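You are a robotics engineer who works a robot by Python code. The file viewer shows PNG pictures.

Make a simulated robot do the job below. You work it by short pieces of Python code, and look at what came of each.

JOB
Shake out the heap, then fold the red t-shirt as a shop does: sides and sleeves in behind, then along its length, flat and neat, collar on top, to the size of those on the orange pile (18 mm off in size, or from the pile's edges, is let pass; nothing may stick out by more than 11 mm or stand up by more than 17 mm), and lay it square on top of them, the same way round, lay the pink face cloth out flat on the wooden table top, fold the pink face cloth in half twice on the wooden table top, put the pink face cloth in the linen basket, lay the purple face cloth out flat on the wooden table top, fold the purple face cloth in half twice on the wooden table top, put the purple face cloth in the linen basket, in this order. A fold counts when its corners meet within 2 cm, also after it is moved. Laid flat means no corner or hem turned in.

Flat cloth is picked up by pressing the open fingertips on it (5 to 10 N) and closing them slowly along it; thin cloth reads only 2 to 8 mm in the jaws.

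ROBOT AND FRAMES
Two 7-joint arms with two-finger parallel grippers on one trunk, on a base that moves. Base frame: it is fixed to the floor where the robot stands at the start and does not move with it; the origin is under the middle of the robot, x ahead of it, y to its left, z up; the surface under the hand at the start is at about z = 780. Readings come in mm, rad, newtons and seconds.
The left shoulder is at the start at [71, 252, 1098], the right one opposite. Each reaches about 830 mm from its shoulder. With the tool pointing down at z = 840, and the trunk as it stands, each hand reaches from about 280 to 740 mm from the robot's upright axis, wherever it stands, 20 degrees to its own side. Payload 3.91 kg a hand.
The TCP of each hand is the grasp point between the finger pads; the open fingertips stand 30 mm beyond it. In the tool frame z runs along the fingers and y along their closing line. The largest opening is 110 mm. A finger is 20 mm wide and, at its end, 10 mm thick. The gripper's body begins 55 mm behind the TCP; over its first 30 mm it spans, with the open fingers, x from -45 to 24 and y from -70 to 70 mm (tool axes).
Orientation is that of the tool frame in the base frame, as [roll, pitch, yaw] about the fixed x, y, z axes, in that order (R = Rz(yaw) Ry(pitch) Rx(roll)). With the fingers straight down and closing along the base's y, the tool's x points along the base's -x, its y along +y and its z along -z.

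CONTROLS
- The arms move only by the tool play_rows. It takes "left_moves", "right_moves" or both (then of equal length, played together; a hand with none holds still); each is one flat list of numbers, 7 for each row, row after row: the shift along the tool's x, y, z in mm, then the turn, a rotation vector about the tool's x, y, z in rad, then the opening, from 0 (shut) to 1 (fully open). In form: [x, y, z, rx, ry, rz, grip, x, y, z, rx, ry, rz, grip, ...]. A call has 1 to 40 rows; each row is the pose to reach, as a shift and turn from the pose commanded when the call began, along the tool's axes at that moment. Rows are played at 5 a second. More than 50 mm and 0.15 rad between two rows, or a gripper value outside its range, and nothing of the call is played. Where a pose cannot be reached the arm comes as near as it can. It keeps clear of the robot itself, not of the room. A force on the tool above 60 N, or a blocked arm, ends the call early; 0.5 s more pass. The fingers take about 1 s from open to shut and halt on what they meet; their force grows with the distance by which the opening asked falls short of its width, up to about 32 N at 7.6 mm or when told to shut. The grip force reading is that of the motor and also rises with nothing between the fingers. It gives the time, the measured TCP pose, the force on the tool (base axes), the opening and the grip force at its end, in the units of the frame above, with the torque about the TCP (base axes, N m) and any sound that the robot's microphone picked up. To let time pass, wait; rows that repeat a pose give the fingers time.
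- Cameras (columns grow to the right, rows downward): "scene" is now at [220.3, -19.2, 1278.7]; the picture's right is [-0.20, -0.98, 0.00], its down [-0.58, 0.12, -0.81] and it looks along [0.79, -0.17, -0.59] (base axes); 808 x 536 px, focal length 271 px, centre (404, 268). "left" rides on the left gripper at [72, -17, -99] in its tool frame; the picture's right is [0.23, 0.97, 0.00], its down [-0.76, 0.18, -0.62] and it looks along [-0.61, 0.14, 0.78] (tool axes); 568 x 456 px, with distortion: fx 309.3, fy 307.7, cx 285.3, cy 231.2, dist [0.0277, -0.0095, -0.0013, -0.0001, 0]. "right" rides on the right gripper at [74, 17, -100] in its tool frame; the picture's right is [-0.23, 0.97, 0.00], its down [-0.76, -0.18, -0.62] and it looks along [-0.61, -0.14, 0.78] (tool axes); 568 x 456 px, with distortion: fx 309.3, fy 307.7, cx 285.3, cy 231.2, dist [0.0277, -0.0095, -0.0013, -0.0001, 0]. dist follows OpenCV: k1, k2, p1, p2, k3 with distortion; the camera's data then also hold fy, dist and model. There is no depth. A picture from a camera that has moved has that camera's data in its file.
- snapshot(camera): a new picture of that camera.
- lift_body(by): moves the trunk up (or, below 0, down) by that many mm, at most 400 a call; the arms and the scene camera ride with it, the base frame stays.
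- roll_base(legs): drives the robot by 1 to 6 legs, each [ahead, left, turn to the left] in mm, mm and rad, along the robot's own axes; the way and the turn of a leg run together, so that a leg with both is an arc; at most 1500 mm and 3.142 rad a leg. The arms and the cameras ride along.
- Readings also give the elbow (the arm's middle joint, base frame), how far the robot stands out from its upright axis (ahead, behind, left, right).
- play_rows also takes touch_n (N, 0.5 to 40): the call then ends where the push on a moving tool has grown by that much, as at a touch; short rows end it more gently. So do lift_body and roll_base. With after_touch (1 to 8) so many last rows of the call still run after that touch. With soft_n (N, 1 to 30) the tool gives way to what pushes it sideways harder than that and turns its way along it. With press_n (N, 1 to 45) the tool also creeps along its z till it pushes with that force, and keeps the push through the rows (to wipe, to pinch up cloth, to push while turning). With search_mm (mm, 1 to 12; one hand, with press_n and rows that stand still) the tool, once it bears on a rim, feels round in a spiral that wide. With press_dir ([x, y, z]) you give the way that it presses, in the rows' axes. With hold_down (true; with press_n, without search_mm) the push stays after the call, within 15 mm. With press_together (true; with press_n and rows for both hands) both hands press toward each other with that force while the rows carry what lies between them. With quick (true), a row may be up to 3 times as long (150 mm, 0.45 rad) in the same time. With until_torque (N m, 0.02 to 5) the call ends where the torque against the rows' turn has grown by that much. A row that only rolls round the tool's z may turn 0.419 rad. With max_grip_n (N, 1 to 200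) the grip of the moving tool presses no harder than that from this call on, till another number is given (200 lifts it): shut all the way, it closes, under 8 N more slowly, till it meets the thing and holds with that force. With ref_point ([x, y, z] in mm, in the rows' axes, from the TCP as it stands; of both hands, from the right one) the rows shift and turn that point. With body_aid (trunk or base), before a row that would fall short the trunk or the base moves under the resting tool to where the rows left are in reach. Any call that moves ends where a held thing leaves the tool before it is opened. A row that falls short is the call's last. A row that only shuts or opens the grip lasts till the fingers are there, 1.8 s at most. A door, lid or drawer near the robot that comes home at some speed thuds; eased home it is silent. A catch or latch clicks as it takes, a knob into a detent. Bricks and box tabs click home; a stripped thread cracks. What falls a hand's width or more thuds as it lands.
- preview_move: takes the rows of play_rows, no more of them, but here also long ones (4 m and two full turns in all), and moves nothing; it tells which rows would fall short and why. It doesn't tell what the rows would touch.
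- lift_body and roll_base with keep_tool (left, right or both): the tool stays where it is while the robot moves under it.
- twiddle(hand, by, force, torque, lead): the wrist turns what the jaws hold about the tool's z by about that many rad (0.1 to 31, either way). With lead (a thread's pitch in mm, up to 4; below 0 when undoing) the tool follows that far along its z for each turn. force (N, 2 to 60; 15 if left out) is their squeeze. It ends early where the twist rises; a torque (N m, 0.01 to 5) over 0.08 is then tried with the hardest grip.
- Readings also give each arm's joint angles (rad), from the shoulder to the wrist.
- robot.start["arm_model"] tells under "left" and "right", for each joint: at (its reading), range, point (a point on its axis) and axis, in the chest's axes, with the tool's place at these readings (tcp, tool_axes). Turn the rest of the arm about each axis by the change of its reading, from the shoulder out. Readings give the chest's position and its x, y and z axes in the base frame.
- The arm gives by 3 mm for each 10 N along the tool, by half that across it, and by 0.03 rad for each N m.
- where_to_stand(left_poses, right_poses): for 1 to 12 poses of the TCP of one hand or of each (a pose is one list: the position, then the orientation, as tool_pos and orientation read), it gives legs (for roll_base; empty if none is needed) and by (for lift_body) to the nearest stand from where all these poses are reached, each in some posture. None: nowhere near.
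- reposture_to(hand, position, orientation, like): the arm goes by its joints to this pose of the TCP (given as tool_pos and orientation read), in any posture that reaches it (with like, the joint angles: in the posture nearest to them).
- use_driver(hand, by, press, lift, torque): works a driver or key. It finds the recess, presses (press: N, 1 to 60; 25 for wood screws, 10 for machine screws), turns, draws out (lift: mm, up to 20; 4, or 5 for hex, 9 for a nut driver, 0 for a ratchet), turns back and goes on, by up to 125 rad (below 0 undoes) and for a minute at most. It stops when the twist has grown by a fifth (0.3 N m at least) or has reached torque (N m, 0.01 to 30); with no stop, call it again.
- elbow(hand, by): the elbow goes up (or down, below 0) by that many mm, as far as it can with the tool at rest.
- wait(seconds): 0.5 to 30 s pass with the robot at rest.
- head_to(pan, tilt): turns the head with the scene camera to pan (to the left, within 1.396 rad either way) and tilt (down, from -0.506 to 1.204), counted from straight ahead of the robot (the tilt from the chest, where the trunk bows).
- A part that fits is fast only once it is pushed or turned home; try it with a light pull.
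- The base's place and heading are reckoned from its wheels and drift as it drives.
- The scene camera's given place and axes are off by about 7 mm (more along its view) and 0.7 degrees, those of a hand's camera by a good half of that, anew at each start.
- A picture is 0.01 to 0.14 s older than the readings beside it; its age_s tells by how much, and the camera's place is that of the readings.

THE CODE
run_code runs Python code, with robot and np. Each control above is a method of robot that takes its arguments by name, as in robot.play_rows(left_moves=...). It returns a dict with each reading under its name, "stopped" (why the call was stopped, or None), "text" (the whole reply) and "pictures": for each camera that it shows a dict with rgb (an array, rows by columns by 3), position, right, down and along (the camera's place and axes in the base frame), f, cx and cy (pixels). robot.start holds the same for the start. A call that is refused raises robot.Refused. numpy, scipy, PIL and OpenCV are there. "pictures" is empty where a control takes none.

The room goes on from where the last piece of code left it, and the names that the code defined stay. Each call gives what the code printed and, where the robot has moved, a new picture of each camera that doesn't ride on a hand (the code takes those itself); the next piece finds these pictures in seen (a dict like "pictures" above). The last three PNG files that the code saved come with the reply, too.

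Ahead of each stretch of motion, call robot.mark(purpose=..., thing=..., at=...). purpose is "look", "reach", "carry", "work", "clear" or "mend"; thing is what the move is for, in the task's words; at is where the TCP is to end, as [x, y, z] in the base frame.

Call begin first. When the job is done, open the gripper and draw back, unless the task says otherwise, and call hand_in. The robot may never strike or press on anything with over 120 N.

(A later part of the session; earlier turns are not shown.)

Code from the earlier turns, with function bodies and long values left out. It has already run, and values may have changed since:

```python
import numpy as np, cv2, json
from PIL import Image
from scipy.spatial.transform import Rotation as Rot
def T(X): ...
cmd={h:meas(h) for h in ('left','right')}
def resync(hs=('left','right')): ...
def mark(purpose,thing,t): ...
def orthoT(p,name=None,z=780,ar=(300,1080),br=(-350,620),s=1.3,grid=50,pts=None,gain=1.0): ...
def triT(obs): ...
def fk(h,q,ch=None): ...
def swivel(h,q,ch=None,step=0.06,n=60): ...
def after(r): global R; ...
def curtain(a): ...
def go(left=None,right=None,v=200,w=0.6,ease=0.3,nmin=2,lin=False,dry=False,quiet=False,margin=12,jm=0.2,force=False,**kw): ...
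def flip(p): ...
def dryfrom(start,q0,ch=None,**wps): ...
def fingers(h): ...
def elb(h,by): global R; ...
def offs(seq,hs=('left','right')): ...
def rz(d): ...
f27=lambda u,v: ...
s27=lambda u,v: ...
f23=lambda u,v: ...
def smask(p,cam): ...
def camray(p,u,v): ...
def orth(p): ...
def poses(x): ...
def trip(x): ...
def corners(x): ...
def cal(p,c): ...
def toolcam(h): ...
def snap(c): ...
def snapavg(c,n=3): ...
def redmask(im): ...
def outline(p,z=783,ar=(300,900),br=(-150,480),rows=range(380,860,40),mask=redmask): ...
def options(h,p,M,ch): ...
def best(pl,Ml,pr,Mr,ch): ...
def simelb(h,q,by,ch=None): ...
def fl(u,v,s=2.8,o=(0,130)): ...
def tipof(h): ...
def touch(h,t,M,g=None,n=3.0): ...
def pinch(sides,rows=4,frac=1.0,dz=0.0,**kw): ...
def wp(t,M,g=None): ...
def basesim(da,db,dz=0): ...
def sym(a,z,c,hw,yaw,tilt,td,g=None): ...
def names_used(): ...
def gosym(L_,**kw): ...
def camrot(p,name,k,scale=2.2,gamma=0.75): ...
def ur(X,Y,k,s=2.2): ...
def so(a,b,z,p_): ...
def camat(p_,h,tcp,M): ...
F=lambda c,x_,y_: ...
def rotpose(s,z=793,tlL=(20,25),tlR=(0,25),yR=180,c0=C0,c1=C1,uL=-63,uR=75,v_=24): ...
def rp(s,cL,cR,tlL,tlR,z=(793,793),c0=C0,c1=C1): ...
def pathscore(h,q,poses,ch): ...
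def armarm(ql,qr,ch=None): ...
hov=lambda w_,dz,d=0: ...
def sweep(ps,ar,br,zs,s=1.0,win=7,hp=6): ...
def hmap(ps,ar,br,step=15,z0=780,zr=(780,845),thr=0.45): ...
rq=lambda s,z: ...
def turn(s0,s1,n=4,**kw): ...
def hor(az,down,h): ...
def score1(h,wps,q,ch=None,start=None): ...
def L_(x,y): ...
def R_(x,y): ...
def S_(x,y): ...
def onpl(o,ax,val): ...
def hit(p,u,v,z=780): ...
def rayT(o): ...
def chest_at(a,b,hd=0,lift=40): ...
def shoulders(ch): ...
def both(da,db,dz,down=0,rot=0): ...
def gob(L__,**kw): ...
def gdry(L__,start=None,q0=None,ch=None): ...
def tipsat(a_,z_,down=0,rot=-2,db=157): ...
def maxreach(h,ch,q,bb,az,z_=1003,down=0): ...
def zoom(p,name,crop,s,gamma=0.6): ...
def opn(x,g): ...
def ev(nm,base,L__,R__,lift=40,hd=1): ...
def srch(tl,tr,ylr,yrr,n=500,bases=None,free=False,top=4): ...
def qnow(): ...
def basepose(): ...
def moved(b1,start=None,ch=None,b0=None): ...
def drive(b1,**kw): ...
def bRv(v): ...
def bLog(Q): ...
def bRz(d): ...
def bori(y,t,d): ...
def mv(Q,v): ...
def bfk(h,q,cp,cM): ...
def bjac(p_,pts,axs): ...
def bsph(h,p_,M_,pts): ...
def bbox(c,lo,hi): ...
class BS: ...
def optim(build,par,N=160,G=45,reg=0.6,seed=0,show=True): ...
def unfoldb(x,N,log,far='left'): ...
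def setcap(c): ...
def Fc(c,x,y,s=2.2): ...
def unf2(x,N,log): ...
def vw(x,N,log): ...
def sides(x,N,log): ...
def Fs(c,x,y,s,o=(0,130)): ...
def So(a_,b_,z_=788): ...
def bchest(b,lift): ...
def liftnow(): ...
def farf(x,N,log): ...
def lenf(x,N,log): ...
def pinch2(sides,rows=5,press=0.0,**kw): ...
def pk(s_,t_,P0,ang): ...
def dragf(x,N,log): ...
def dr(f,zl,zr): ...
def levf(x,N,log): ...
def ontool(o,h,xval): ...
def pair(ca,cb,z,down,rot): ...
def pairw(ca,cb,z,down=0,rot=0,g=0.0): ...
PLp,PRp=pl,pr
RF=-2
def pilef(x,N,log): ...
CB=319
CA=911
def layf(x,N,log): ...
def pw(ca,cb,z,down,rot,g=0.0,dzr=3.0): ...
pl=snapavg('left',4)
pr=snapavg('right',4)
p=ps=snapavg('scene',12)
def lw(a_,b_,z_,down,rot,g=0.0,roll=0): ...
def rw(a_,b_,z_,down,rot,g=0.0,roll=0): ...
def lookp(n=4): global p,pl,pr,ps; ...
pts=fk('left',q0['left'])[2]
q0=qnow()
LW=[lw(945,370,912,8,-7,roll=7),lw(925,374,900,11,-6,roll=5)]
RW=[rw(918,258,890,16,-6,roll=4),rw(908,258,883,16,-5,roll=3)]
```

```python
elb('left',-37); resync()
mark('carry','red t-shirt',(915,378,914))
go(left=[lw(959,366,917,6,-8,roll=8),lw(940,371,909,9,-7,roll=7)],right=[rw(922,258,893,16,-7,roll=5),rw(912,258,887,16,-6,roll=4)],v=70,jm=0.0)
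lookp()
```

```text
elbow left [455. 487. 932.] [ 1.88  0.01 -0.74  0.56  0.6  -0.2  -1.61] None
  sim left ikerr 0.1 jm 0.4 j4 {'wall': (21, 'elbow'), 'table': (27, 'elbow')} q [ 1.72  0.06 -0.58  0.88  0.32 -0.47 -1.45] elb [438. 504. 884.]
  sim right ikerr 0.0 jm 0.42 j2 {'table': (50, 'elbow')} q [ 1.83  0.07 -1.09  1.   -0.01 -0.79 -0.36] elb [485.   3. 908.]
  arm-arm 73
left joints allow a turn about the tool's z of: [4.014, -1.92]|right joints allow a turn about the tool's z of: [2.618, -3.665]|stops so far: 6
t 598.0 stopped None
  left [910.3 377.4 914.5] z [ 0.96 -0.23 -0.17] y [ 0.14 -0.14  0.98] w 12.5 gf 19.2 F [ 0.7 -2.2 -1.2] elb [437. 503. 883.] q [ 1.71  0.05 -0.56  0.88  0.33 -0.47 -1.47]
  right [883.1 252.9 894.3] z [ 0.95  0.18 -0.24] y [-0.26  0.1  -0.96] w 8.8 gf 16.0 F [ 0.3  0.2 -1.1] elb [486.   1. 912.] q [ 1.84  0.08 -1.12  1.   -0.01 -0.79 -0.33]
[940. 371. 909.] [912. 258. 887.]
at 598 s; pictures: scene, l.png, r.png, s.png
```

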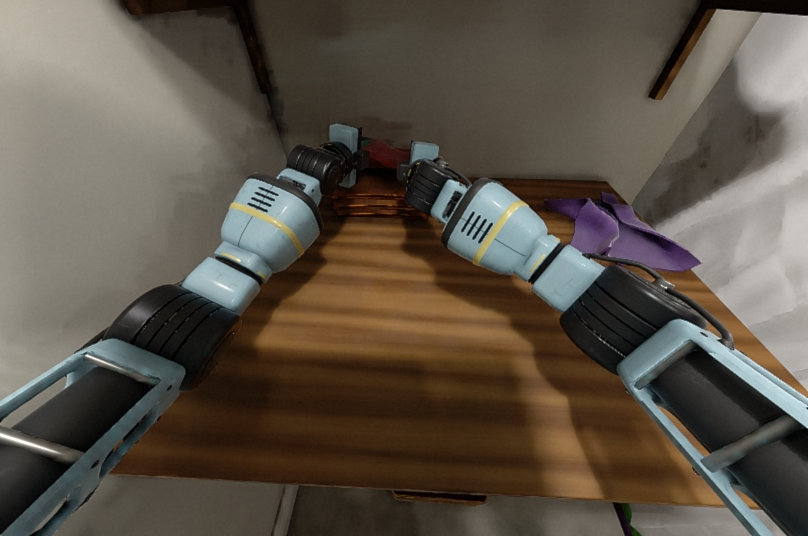

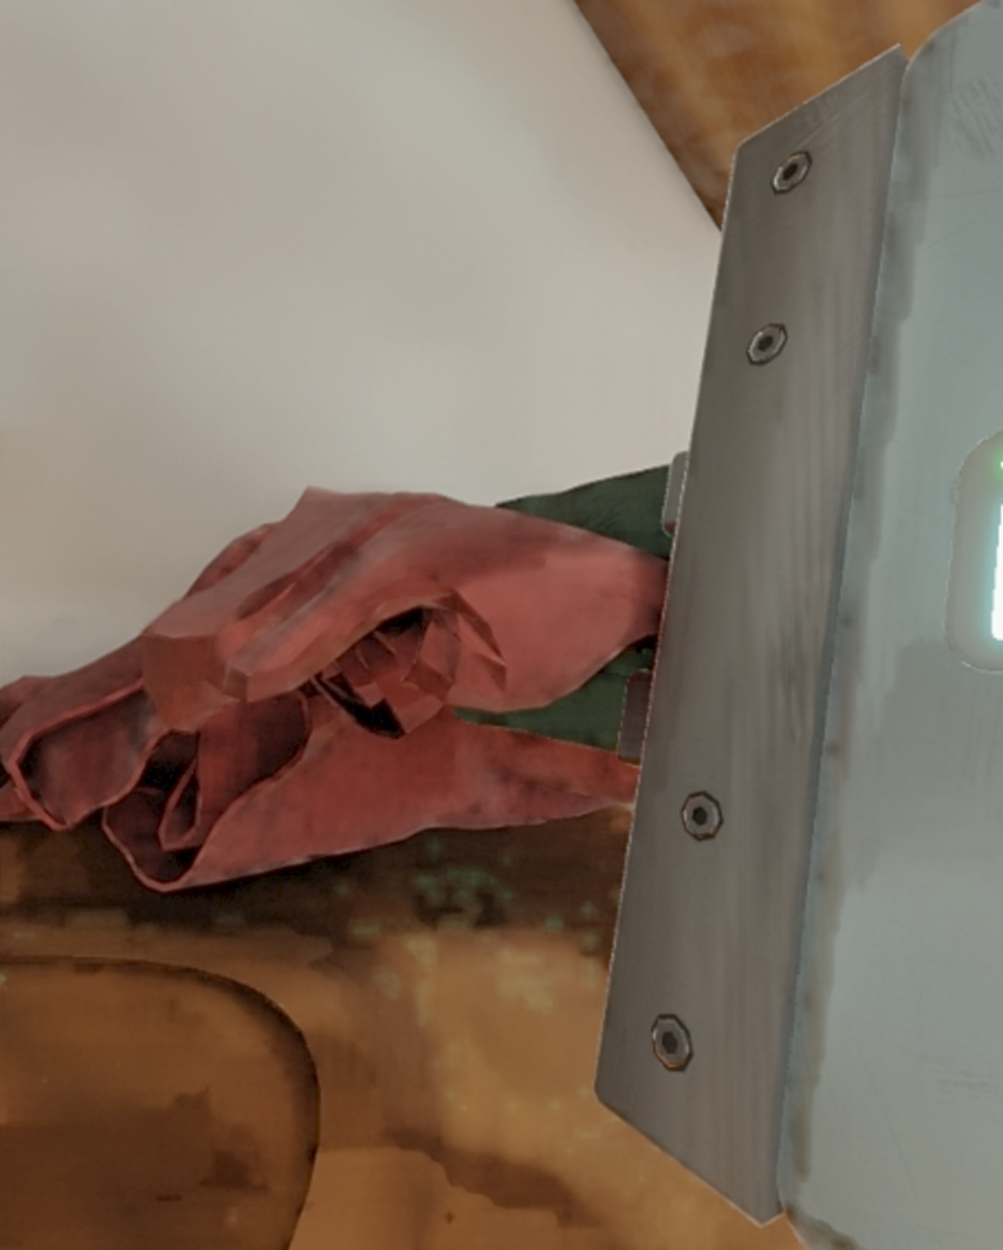

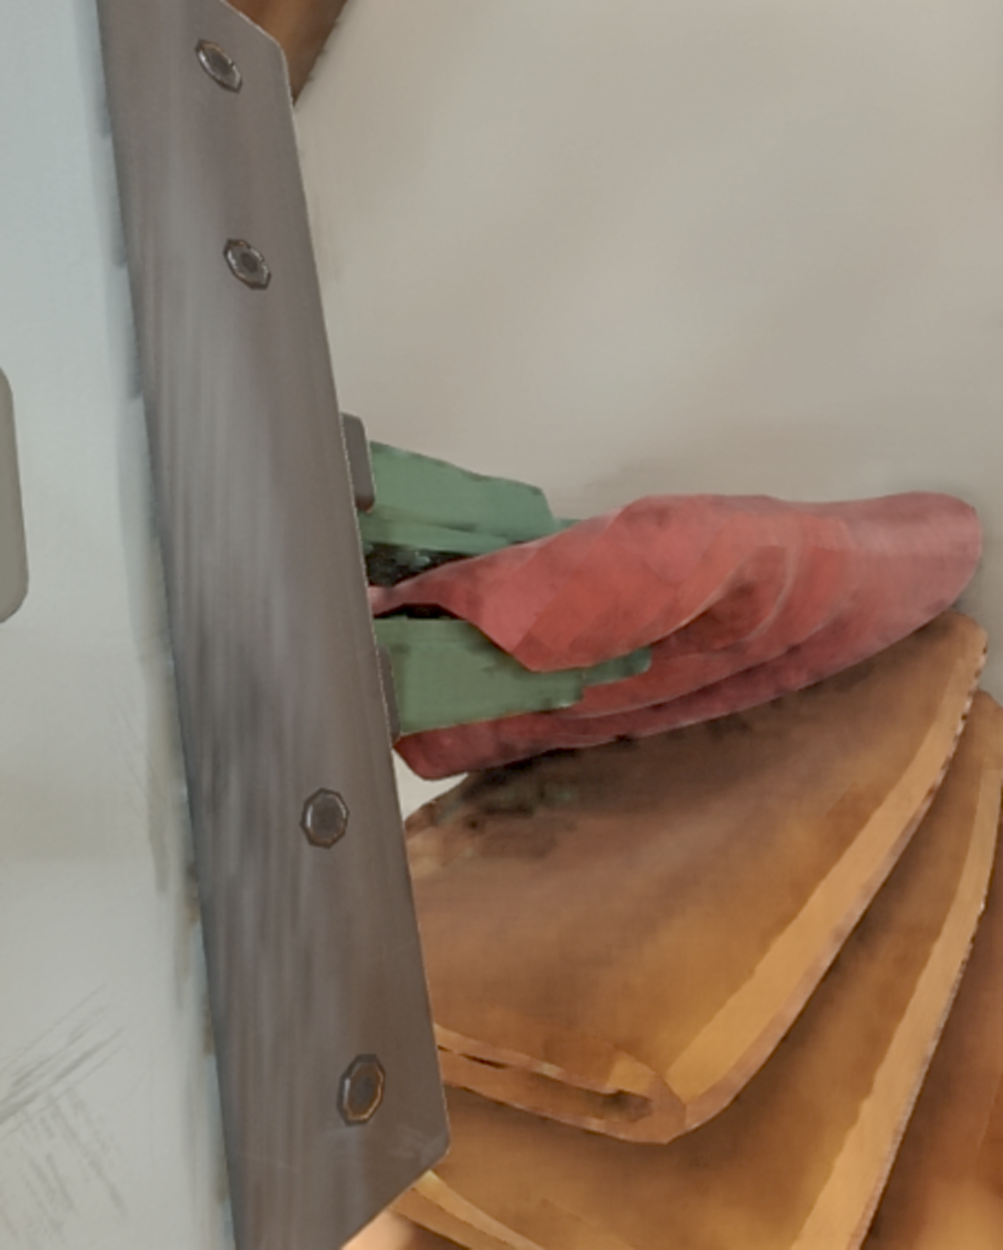

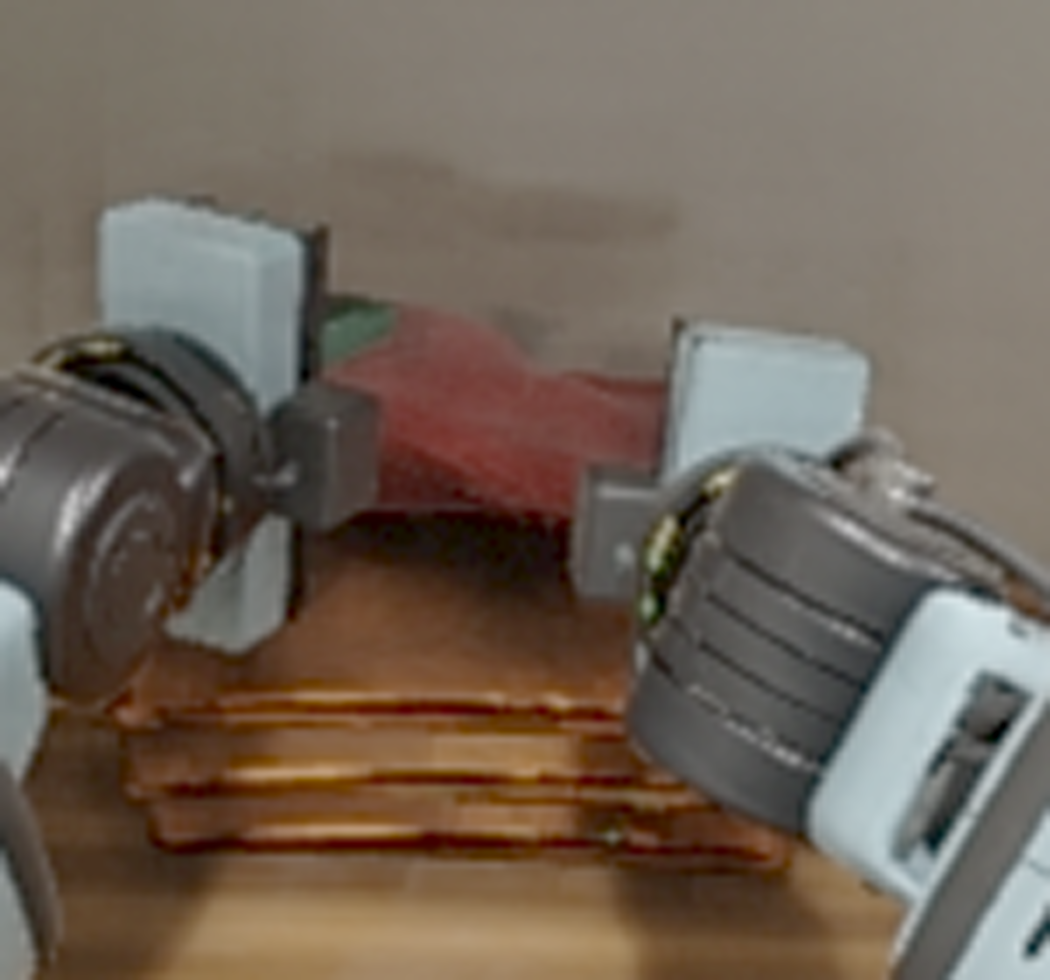

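```python
print('corner',triT([L_(160,888),R_(430,779)]))
def layf(x,N,log):
    s=BS(N,log=log); o=np.zeros(N); s.j4=0.0
    s.base(None,lift=x['lf'],keep=True,n=4)
    s.move(*pair(o+905,o+CB,o+882,o+14,o-4),n=3)
    s.move(*pair(o+885,o+CB,o+864,o+13,o+RF),n=3)
    s.move(*pair(o+CA,o+CB,o+863,o+11,o+RF),n=2)
    return s
xp=optim(layf,dict(lf=(-10,-95,40),u=(0,-1,1)),N=60,G=10,reg=1)
after(robot.lift_body(by=xp['lf']+95,keep_tool='both')); print(tipof('left'),tipof('right'))
```

```text
corner (array([957.5, 409.9, 849.2]), [4.3, 4.3])
score 24.9 min 27.0 {'lf': 9.0, 'u': 0.01}
  base {'lwall': 27, 'lfurn': 44} Lelb [424. 478. 984.] Relb [454.  33. 980.] tips [935. 367. 908.] [908. 256. 883.]
  move {'ljm': 43} Lelb [398. 475. 932.] Relb [456.  19. 978.] tips [911. 378. 882.] [899. 260. 882.]
  move {'ljm': 38, 'lfurn': 41} Lelb [374. 468. 898.] Relb [449.   0. 959.] tips [889. 379. 864.] [881. 259. 864.]
  move {'ljm': 31, 'rjm': 43} Lelb [397. 458. 932.] Relb [450.  36. 971.] tips [915. 379. 863.] [907. 259. 863.]
t 600.5 stopped None
  left [910.6 377.8 914.1] z [ 0.96 -0.23 -0.18] y [ 0.15 -0.14  0.98] w 12.5 gf 19.0 F [ 0.6 -3.  -1.5] elb [428. 474. 999.] q [ 1.67 -0.02 -0.78  0.42  0.66 -0.09 -1.64]
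  right [883.5 252.5 894.1] z [ 0.95  0.18 -0.25] y [-0.27  0.1  -0.96] w 8.8 gf 16.2 F [ 0.4  0.4 -0.9] elb [455.  39. 985.] q [ 1.65 -0.04 -1.14  0.65 -0.24 -0.53 -0.12]
base [ 63.64 219.97] 0.075 [890.0, 300.0, 320.0, 310.0] chest [ 115.21  224.35 1119.7 ] [ 0.87  0.07 -0.49] [-374.0, 140.0]
[939.27 371.01 908.72] [912.   258.   886.58]
at 601 s; pictures: scene
```

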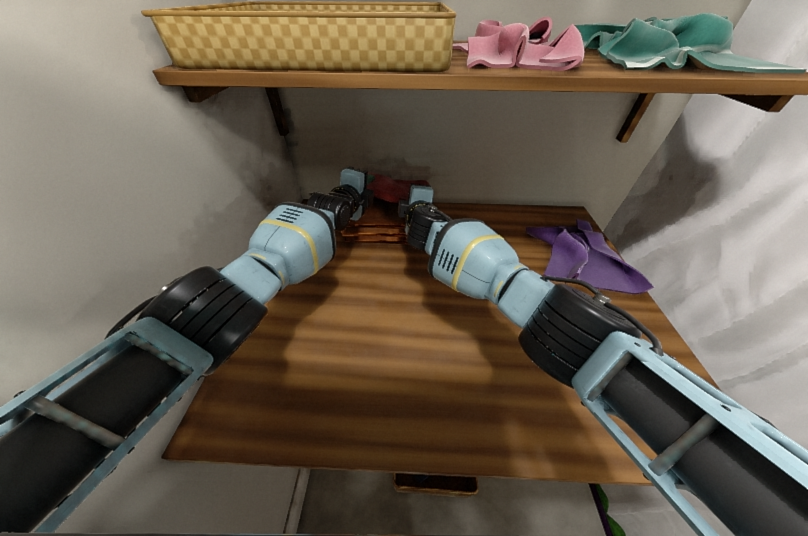

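```python
mark('carry','red t-shirt',(860,320,882))
go(left=[lw(917,376,898,11,-5,roll=5),lw(890,378.5,878,13,-3,roll=3)],right=[rw(900,258.5,880,15,-5,roll=3),rw(880,259,872,14,-3,roll=2)],v=60,jm=0.0)
lookp()
```

```text
sim left ikerr 0.2 jm 0.29 j4 {'wall': (47, 'elbow'), 'table': (46, 'elbow')} q [ 1.32 -0.05 -0.3   0.95  0.07 -0.41 -1.48] elb [376. 470. 904.]
  sim right ikerr 0.2 jm 0.37 j2 {'table': (48, 'body')} q [ 1.56  0.07 -1.17  0.92 -0.3  -0.61 -0.12] elb [447.  -0. 956.]
  arm-arm 79
left joints allow a turn about the tool's z of: [4.014, -1.222]|right joints allow a turn about the tool's z of: [2.443, -3.84]|stops so far: 6
t 602.3 stopped None
  left [861.4 383.1 885.7] z [ 0.96 -0.15 -0.22] y [ 0.22 -0.06  0.97] w 12.5 gf 19.2 F [ 1.2 -2.5 -1.1] elb [376. 472. 904.] q [ 1.32 -0.05 -0.32  0.95  0.05 -0.4  -1.45]
  right [851.8 251.6 879.1] z [ 0.95  0.22 -0.22] y [-0.23  0.05 -0.97] w 8.8 gf 16.4 F [ 0.5  0.5 -1.1] elb [446.  -0. 955.] q [ 1.56  0.07 -1.17  0.92 -0.32 -0.61 -0.12]
[890.  378.5 878. ] [880. 259. 872.]
at 604 s; pictures: scene, l.png, r.png, s.png
```

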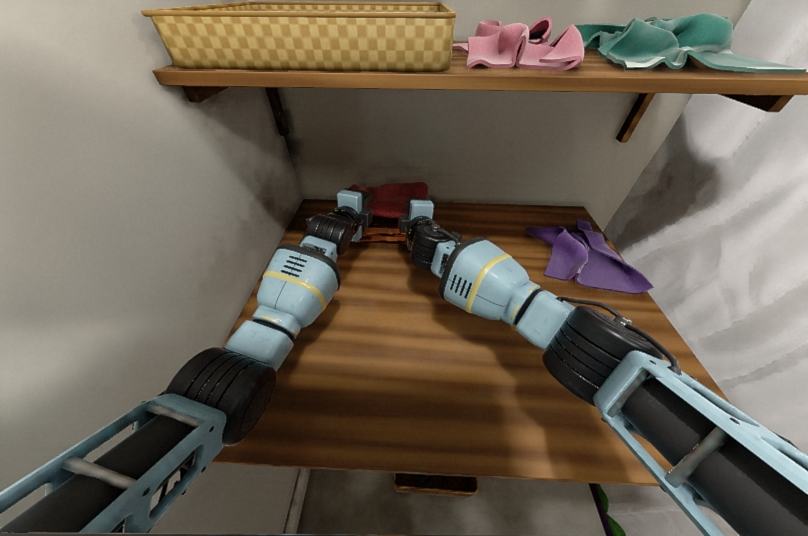

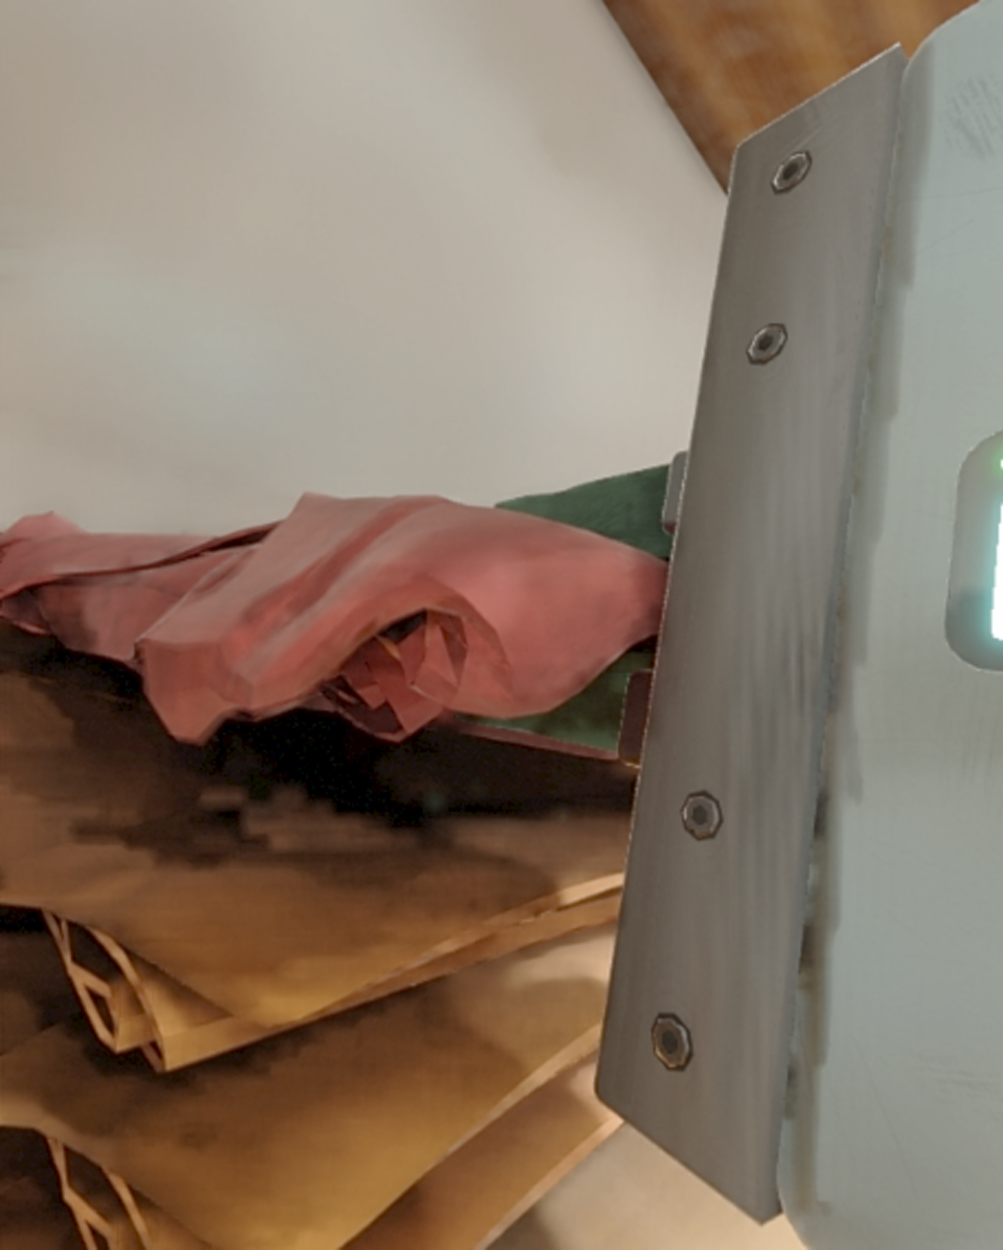

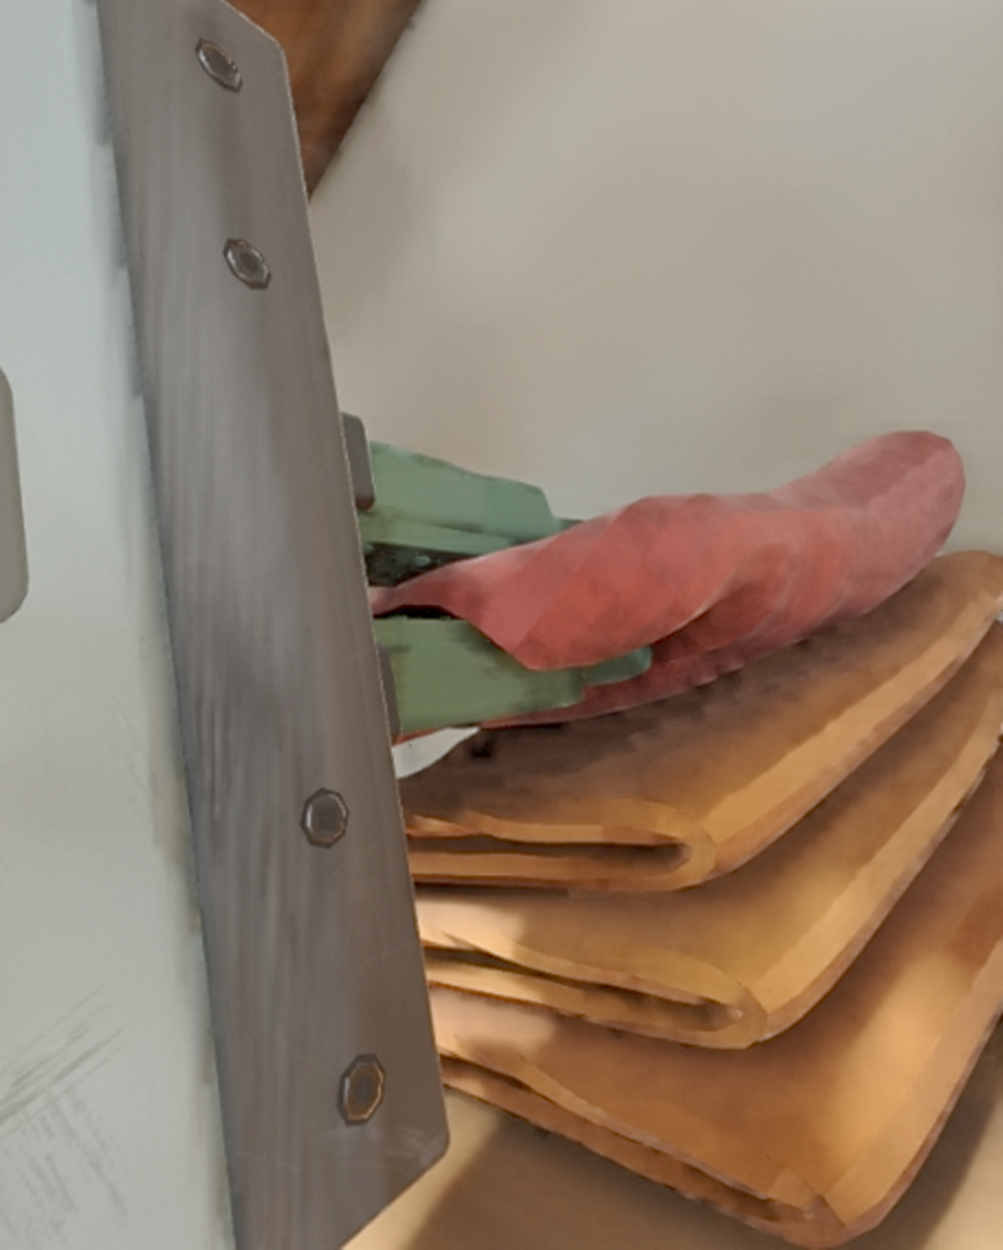

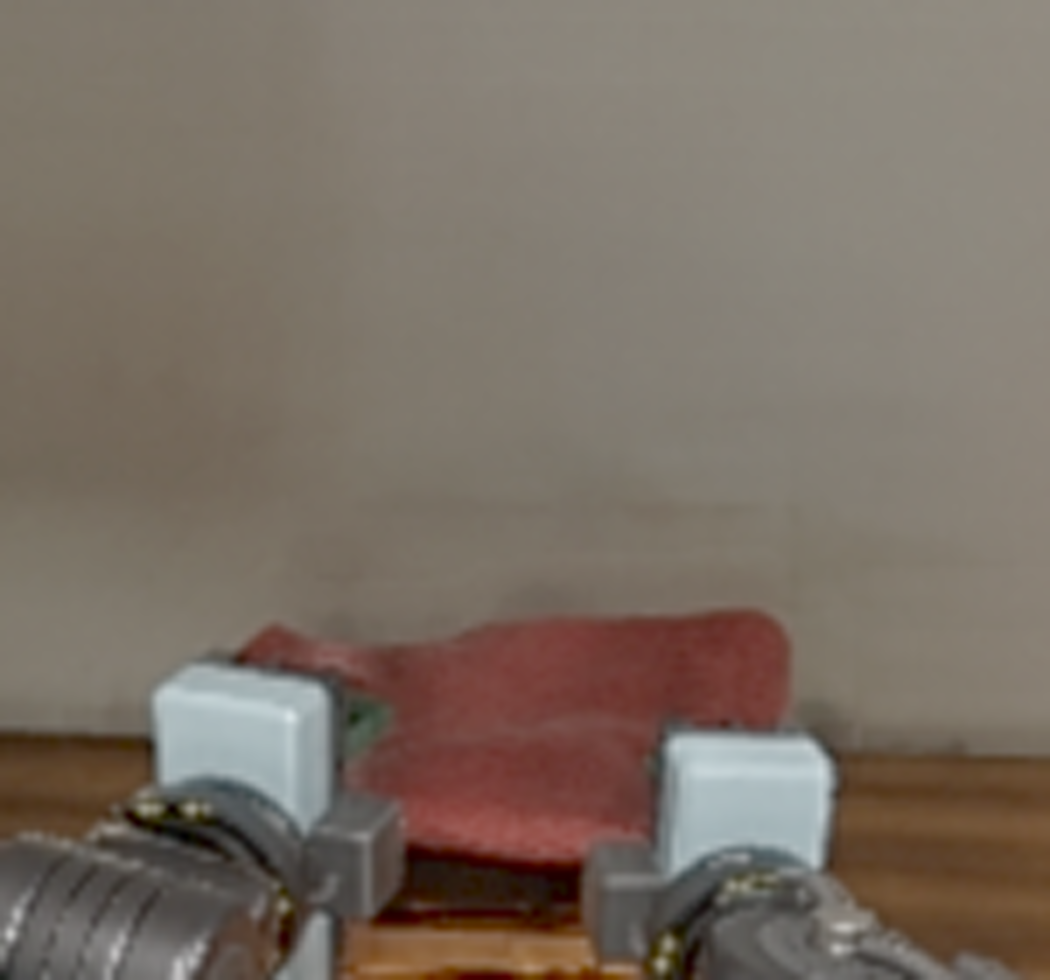

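```python
pl8=snapavg('left',16); im=np.rot90(pl8['rgb'],1)[200:400,0:300]; im=(255*np.clip(im/255.*1.5,0,1)**0.45).astype(np.uint8); Image.fromarray(cv2.resize(np.ascontiguousarray(im),None,fx=4.4,fy=4.4,interpolation=cv2.INTER_CUBIC)).save('l.png')
for z_ in (826,832,838): print(z_,'near shoulder',onpl(L_(160,1070),2,z_),'near edge L',onpl(L_(450,965),2,z_),onpl(L_(600,897),2,z_),'slot R',onpl(R_(688,855),2,z_+6),onpl(R_(420,845),2,z_+6),'fold out',onpl(R_(716,860),2,z_+6),onpl(R_(900,715),2,z_+6),onpl(R_(995,610),2,z_+6))
print('slot by two right views',triT([R_(688,855),(PRp,)+tuple(ur(733,1072,-1))]))
print('red fold end',[onpl(R_(*q_),2,z_).tolist() for q_,z_ in (((963,480),868),((963,480),875),((530,668),872))],[onpl(R_(530,668),0,a_).tolist() for a_ in (810,820)])
p=ps=snapavg('scene',12); orthoT(ps,'o.png',z=868,ar=(780,1060),br=(170,500),s=3,grid=20,gain=2.4,pts=[tipof('left'),tipof('right')])
```

```text
826 near shoulder [836.9 438.8 826. ] near edge L [840.4 390.2 826. ] [848.7 334.4 826. ] slot R [853.6 234.9 832. ] [862.2 332.2 832. ] fold out [851.9 228.6 832. ] [908.8 219.8 832. ] [987.8 220.2 832. ]
832 near shoulder [830.6 442.4 832. ] near edge L [833.8 398.2 832. ] [841.3 347.4 832. ] slot R [841.9 224.4 838. ] [849.2 307.8 838. ] fold out [840.4 219.  838. ] [889.2 211.5 838. ] [956.9 211.8 838. ]
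838 near shoulder [824.3 445.9 838. ] near edge L [827.1 406.1 838. ] [833.9 360.4 838. ] slot R [830.1 213.9 844. ] [836.3 283.5 844. ] fold out [828.9 209.4 844. ] [869.6 203.1 844. ] [926.1 203.4 844. ]
slot by two right views (array([853.5, 234. , 832.9]), [0.9, 0.9])
red fold end [[972.3, 211.2, 868.0], [745.0, 154.5, 875.0], [802.3, 195.7, 872.0]] [[810.0, 204.2, 871.5], [820.0, 215.3, 870.8]]
at 607 s; pictures: l.png, o.png
```

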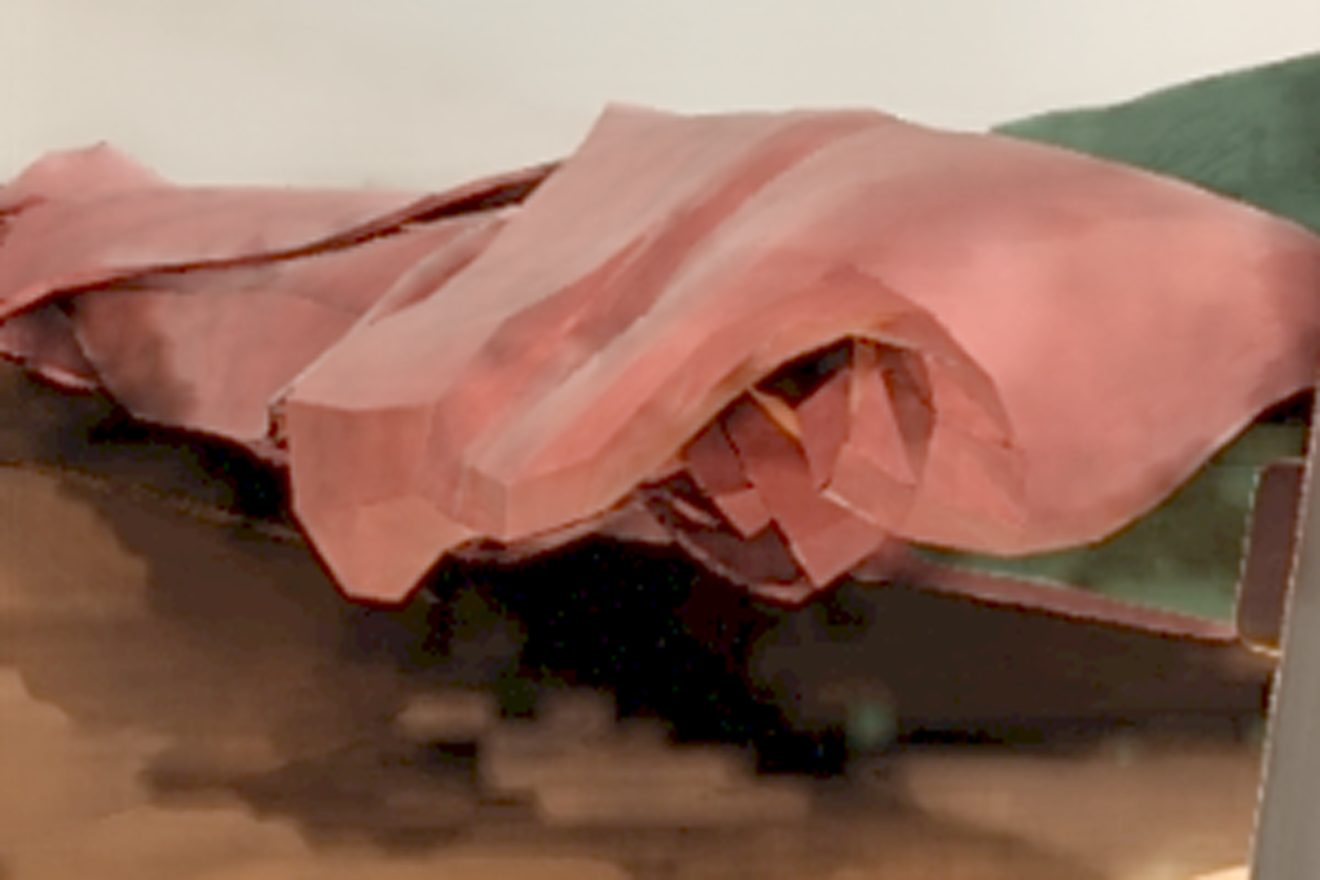

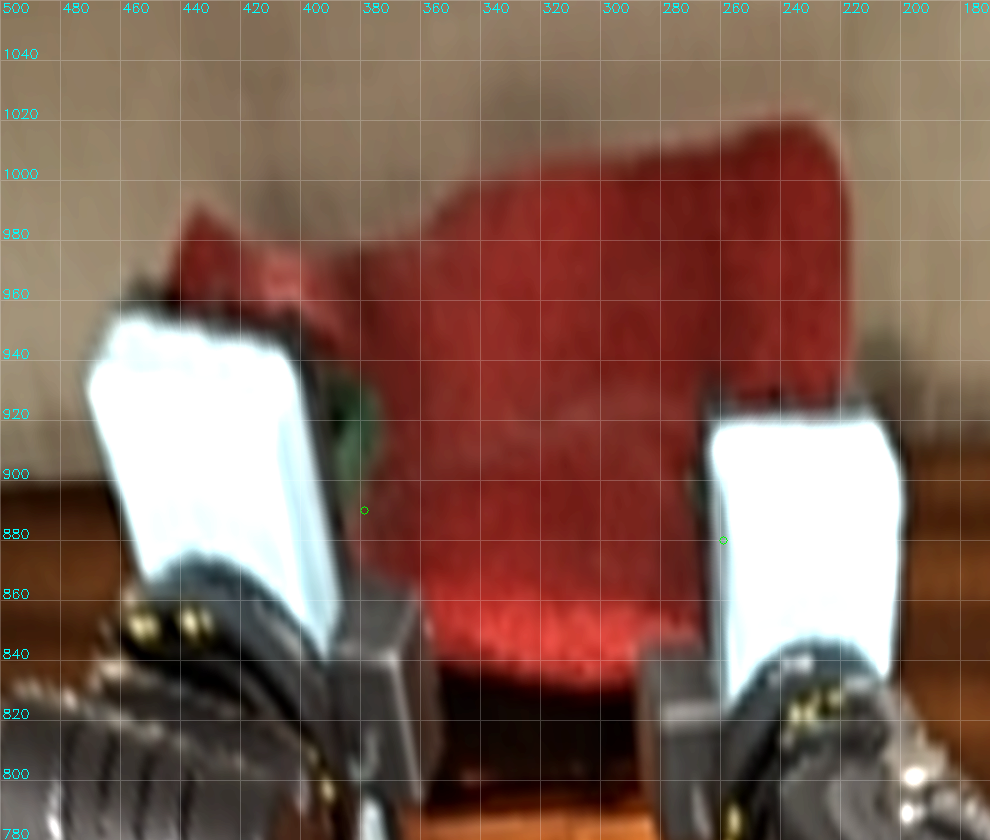

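```python
for z_ in (843,847): print([onpl(R_(*q_),2,z_).tolist()[:2] for q_ in ((490,727),(560,724),(620,710),(700,684),(830,625),(900,590))])
print([onpl(L_(*q_),2,842).tolist()[:2] for q_ in ((230,725),(270,718),(310,708),(480,732),(610,757))], T(pl['position']),T(pr['position']))
pr8=snapavg('right',16); im=np.rot90(pr8['rgb'],-1)[180:400,160:456]; im=(255*np.clip(im/255.*1.5,0,1)**0.5).astype(np.uint8); Image.fromarray(cv2.resize(np.ascontiguousarray(im),None,fx=4.4,fy=4.4,interpolation=cv2.INTER_CUBIC)).save('r.png')
```

```text
[[951.9, 400.5], [922.6, 325.8], [921.8, 298.3], [930.6, 275.0], [969.0, 253.4], [997.8, 243.2]]
[[928.7, 369.8], [903.1, 304.7], [902.4, 280.7], [910.1, 260.4], [943.6, 241.5], [968.7, 232.6]]
[[911.4, 404.8], [918.1, 391.9], [928.8, 375.0], [917.4, 318.6], [898.9, 269.1]] [767.25 477.68 891.97] [770.88 160.91 874.2 ]
at 607 s; pictures: r.png
```

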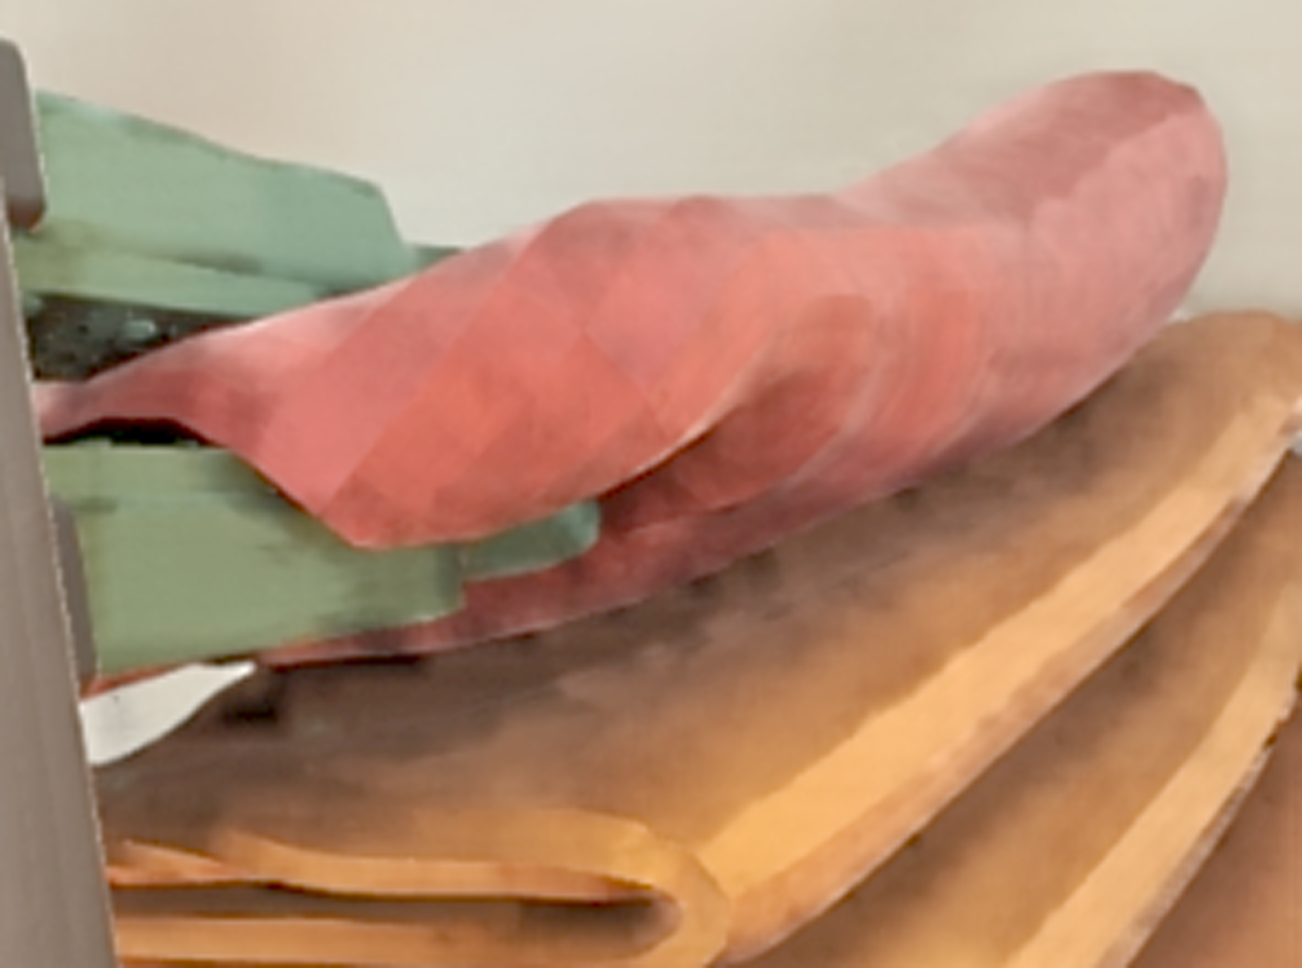

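```python
CB=322; CA=911
mark('carry','red t-shirt',(882,CB,869))
gob([pw(874,320,866,13,-2),pw(880,321,863.5,12.5,-2),pw(CA,CB,863.5,12,-2)],v=40,jm=0.0)
lookp(6); orthoT(ps,'o.png',z=868,ar=(780,1060),br=(170,500),s=3,grid=20,gain=2.4,pts=[tipof('left'),tipof('right')])
```

```text
sim left ikerr 0.1 jm 0.31 j2 {'wall': (52, 'elbow'), 'table': (31, 'elbow')} q [ 1.43 -0.09 -0.28  0.66  0.04 -0.22 -1.42] elb [398. 459. 935.]
  sim right ikerr 0.1 jm 0.36 j2 {'table': (39, 'body')} q [ 1.61 -0.04 -1.16  0.62 -0.44 -0.43 -0.03] elb [449.  37. 972.]
  arm-arm 81
left joints allow a turn about the tool's z of: [4.189, -1.745]|right joints allow a turn about the tool's z of: [2.618, -3.84]|stops so far: 6
t 609.7 stopped None
  left [886.2 386.2 869.8] z [ 0.97 -0.14 -0.2 ] y [ 0.2  -0.01  0.98] w 11.5 gf 32.1 F [-0.3 -2.8 -0.1] elb [398. 459. 937.] q [ 1.44 -0.09 -0.29  0.65  0.03 -0.21 -1.4 ]
  right [878.7 254.7 872.8] z [ 0.95  0.24 -0.2 ] y [-0.2   0.01 -0.98] w 8.8 gf 15.8 F [ 0.3  0.2 -0.8] elb [449.  38. 971.] q [ 1.61 -0.04 -1.15  0.62 -0.46 -0.43 -0.03]
[914.58 381.66 863.5 ] [907.42 262.34 866.5 ]
at 610 s; pictures: scene, r.png, s.png, o.png
```

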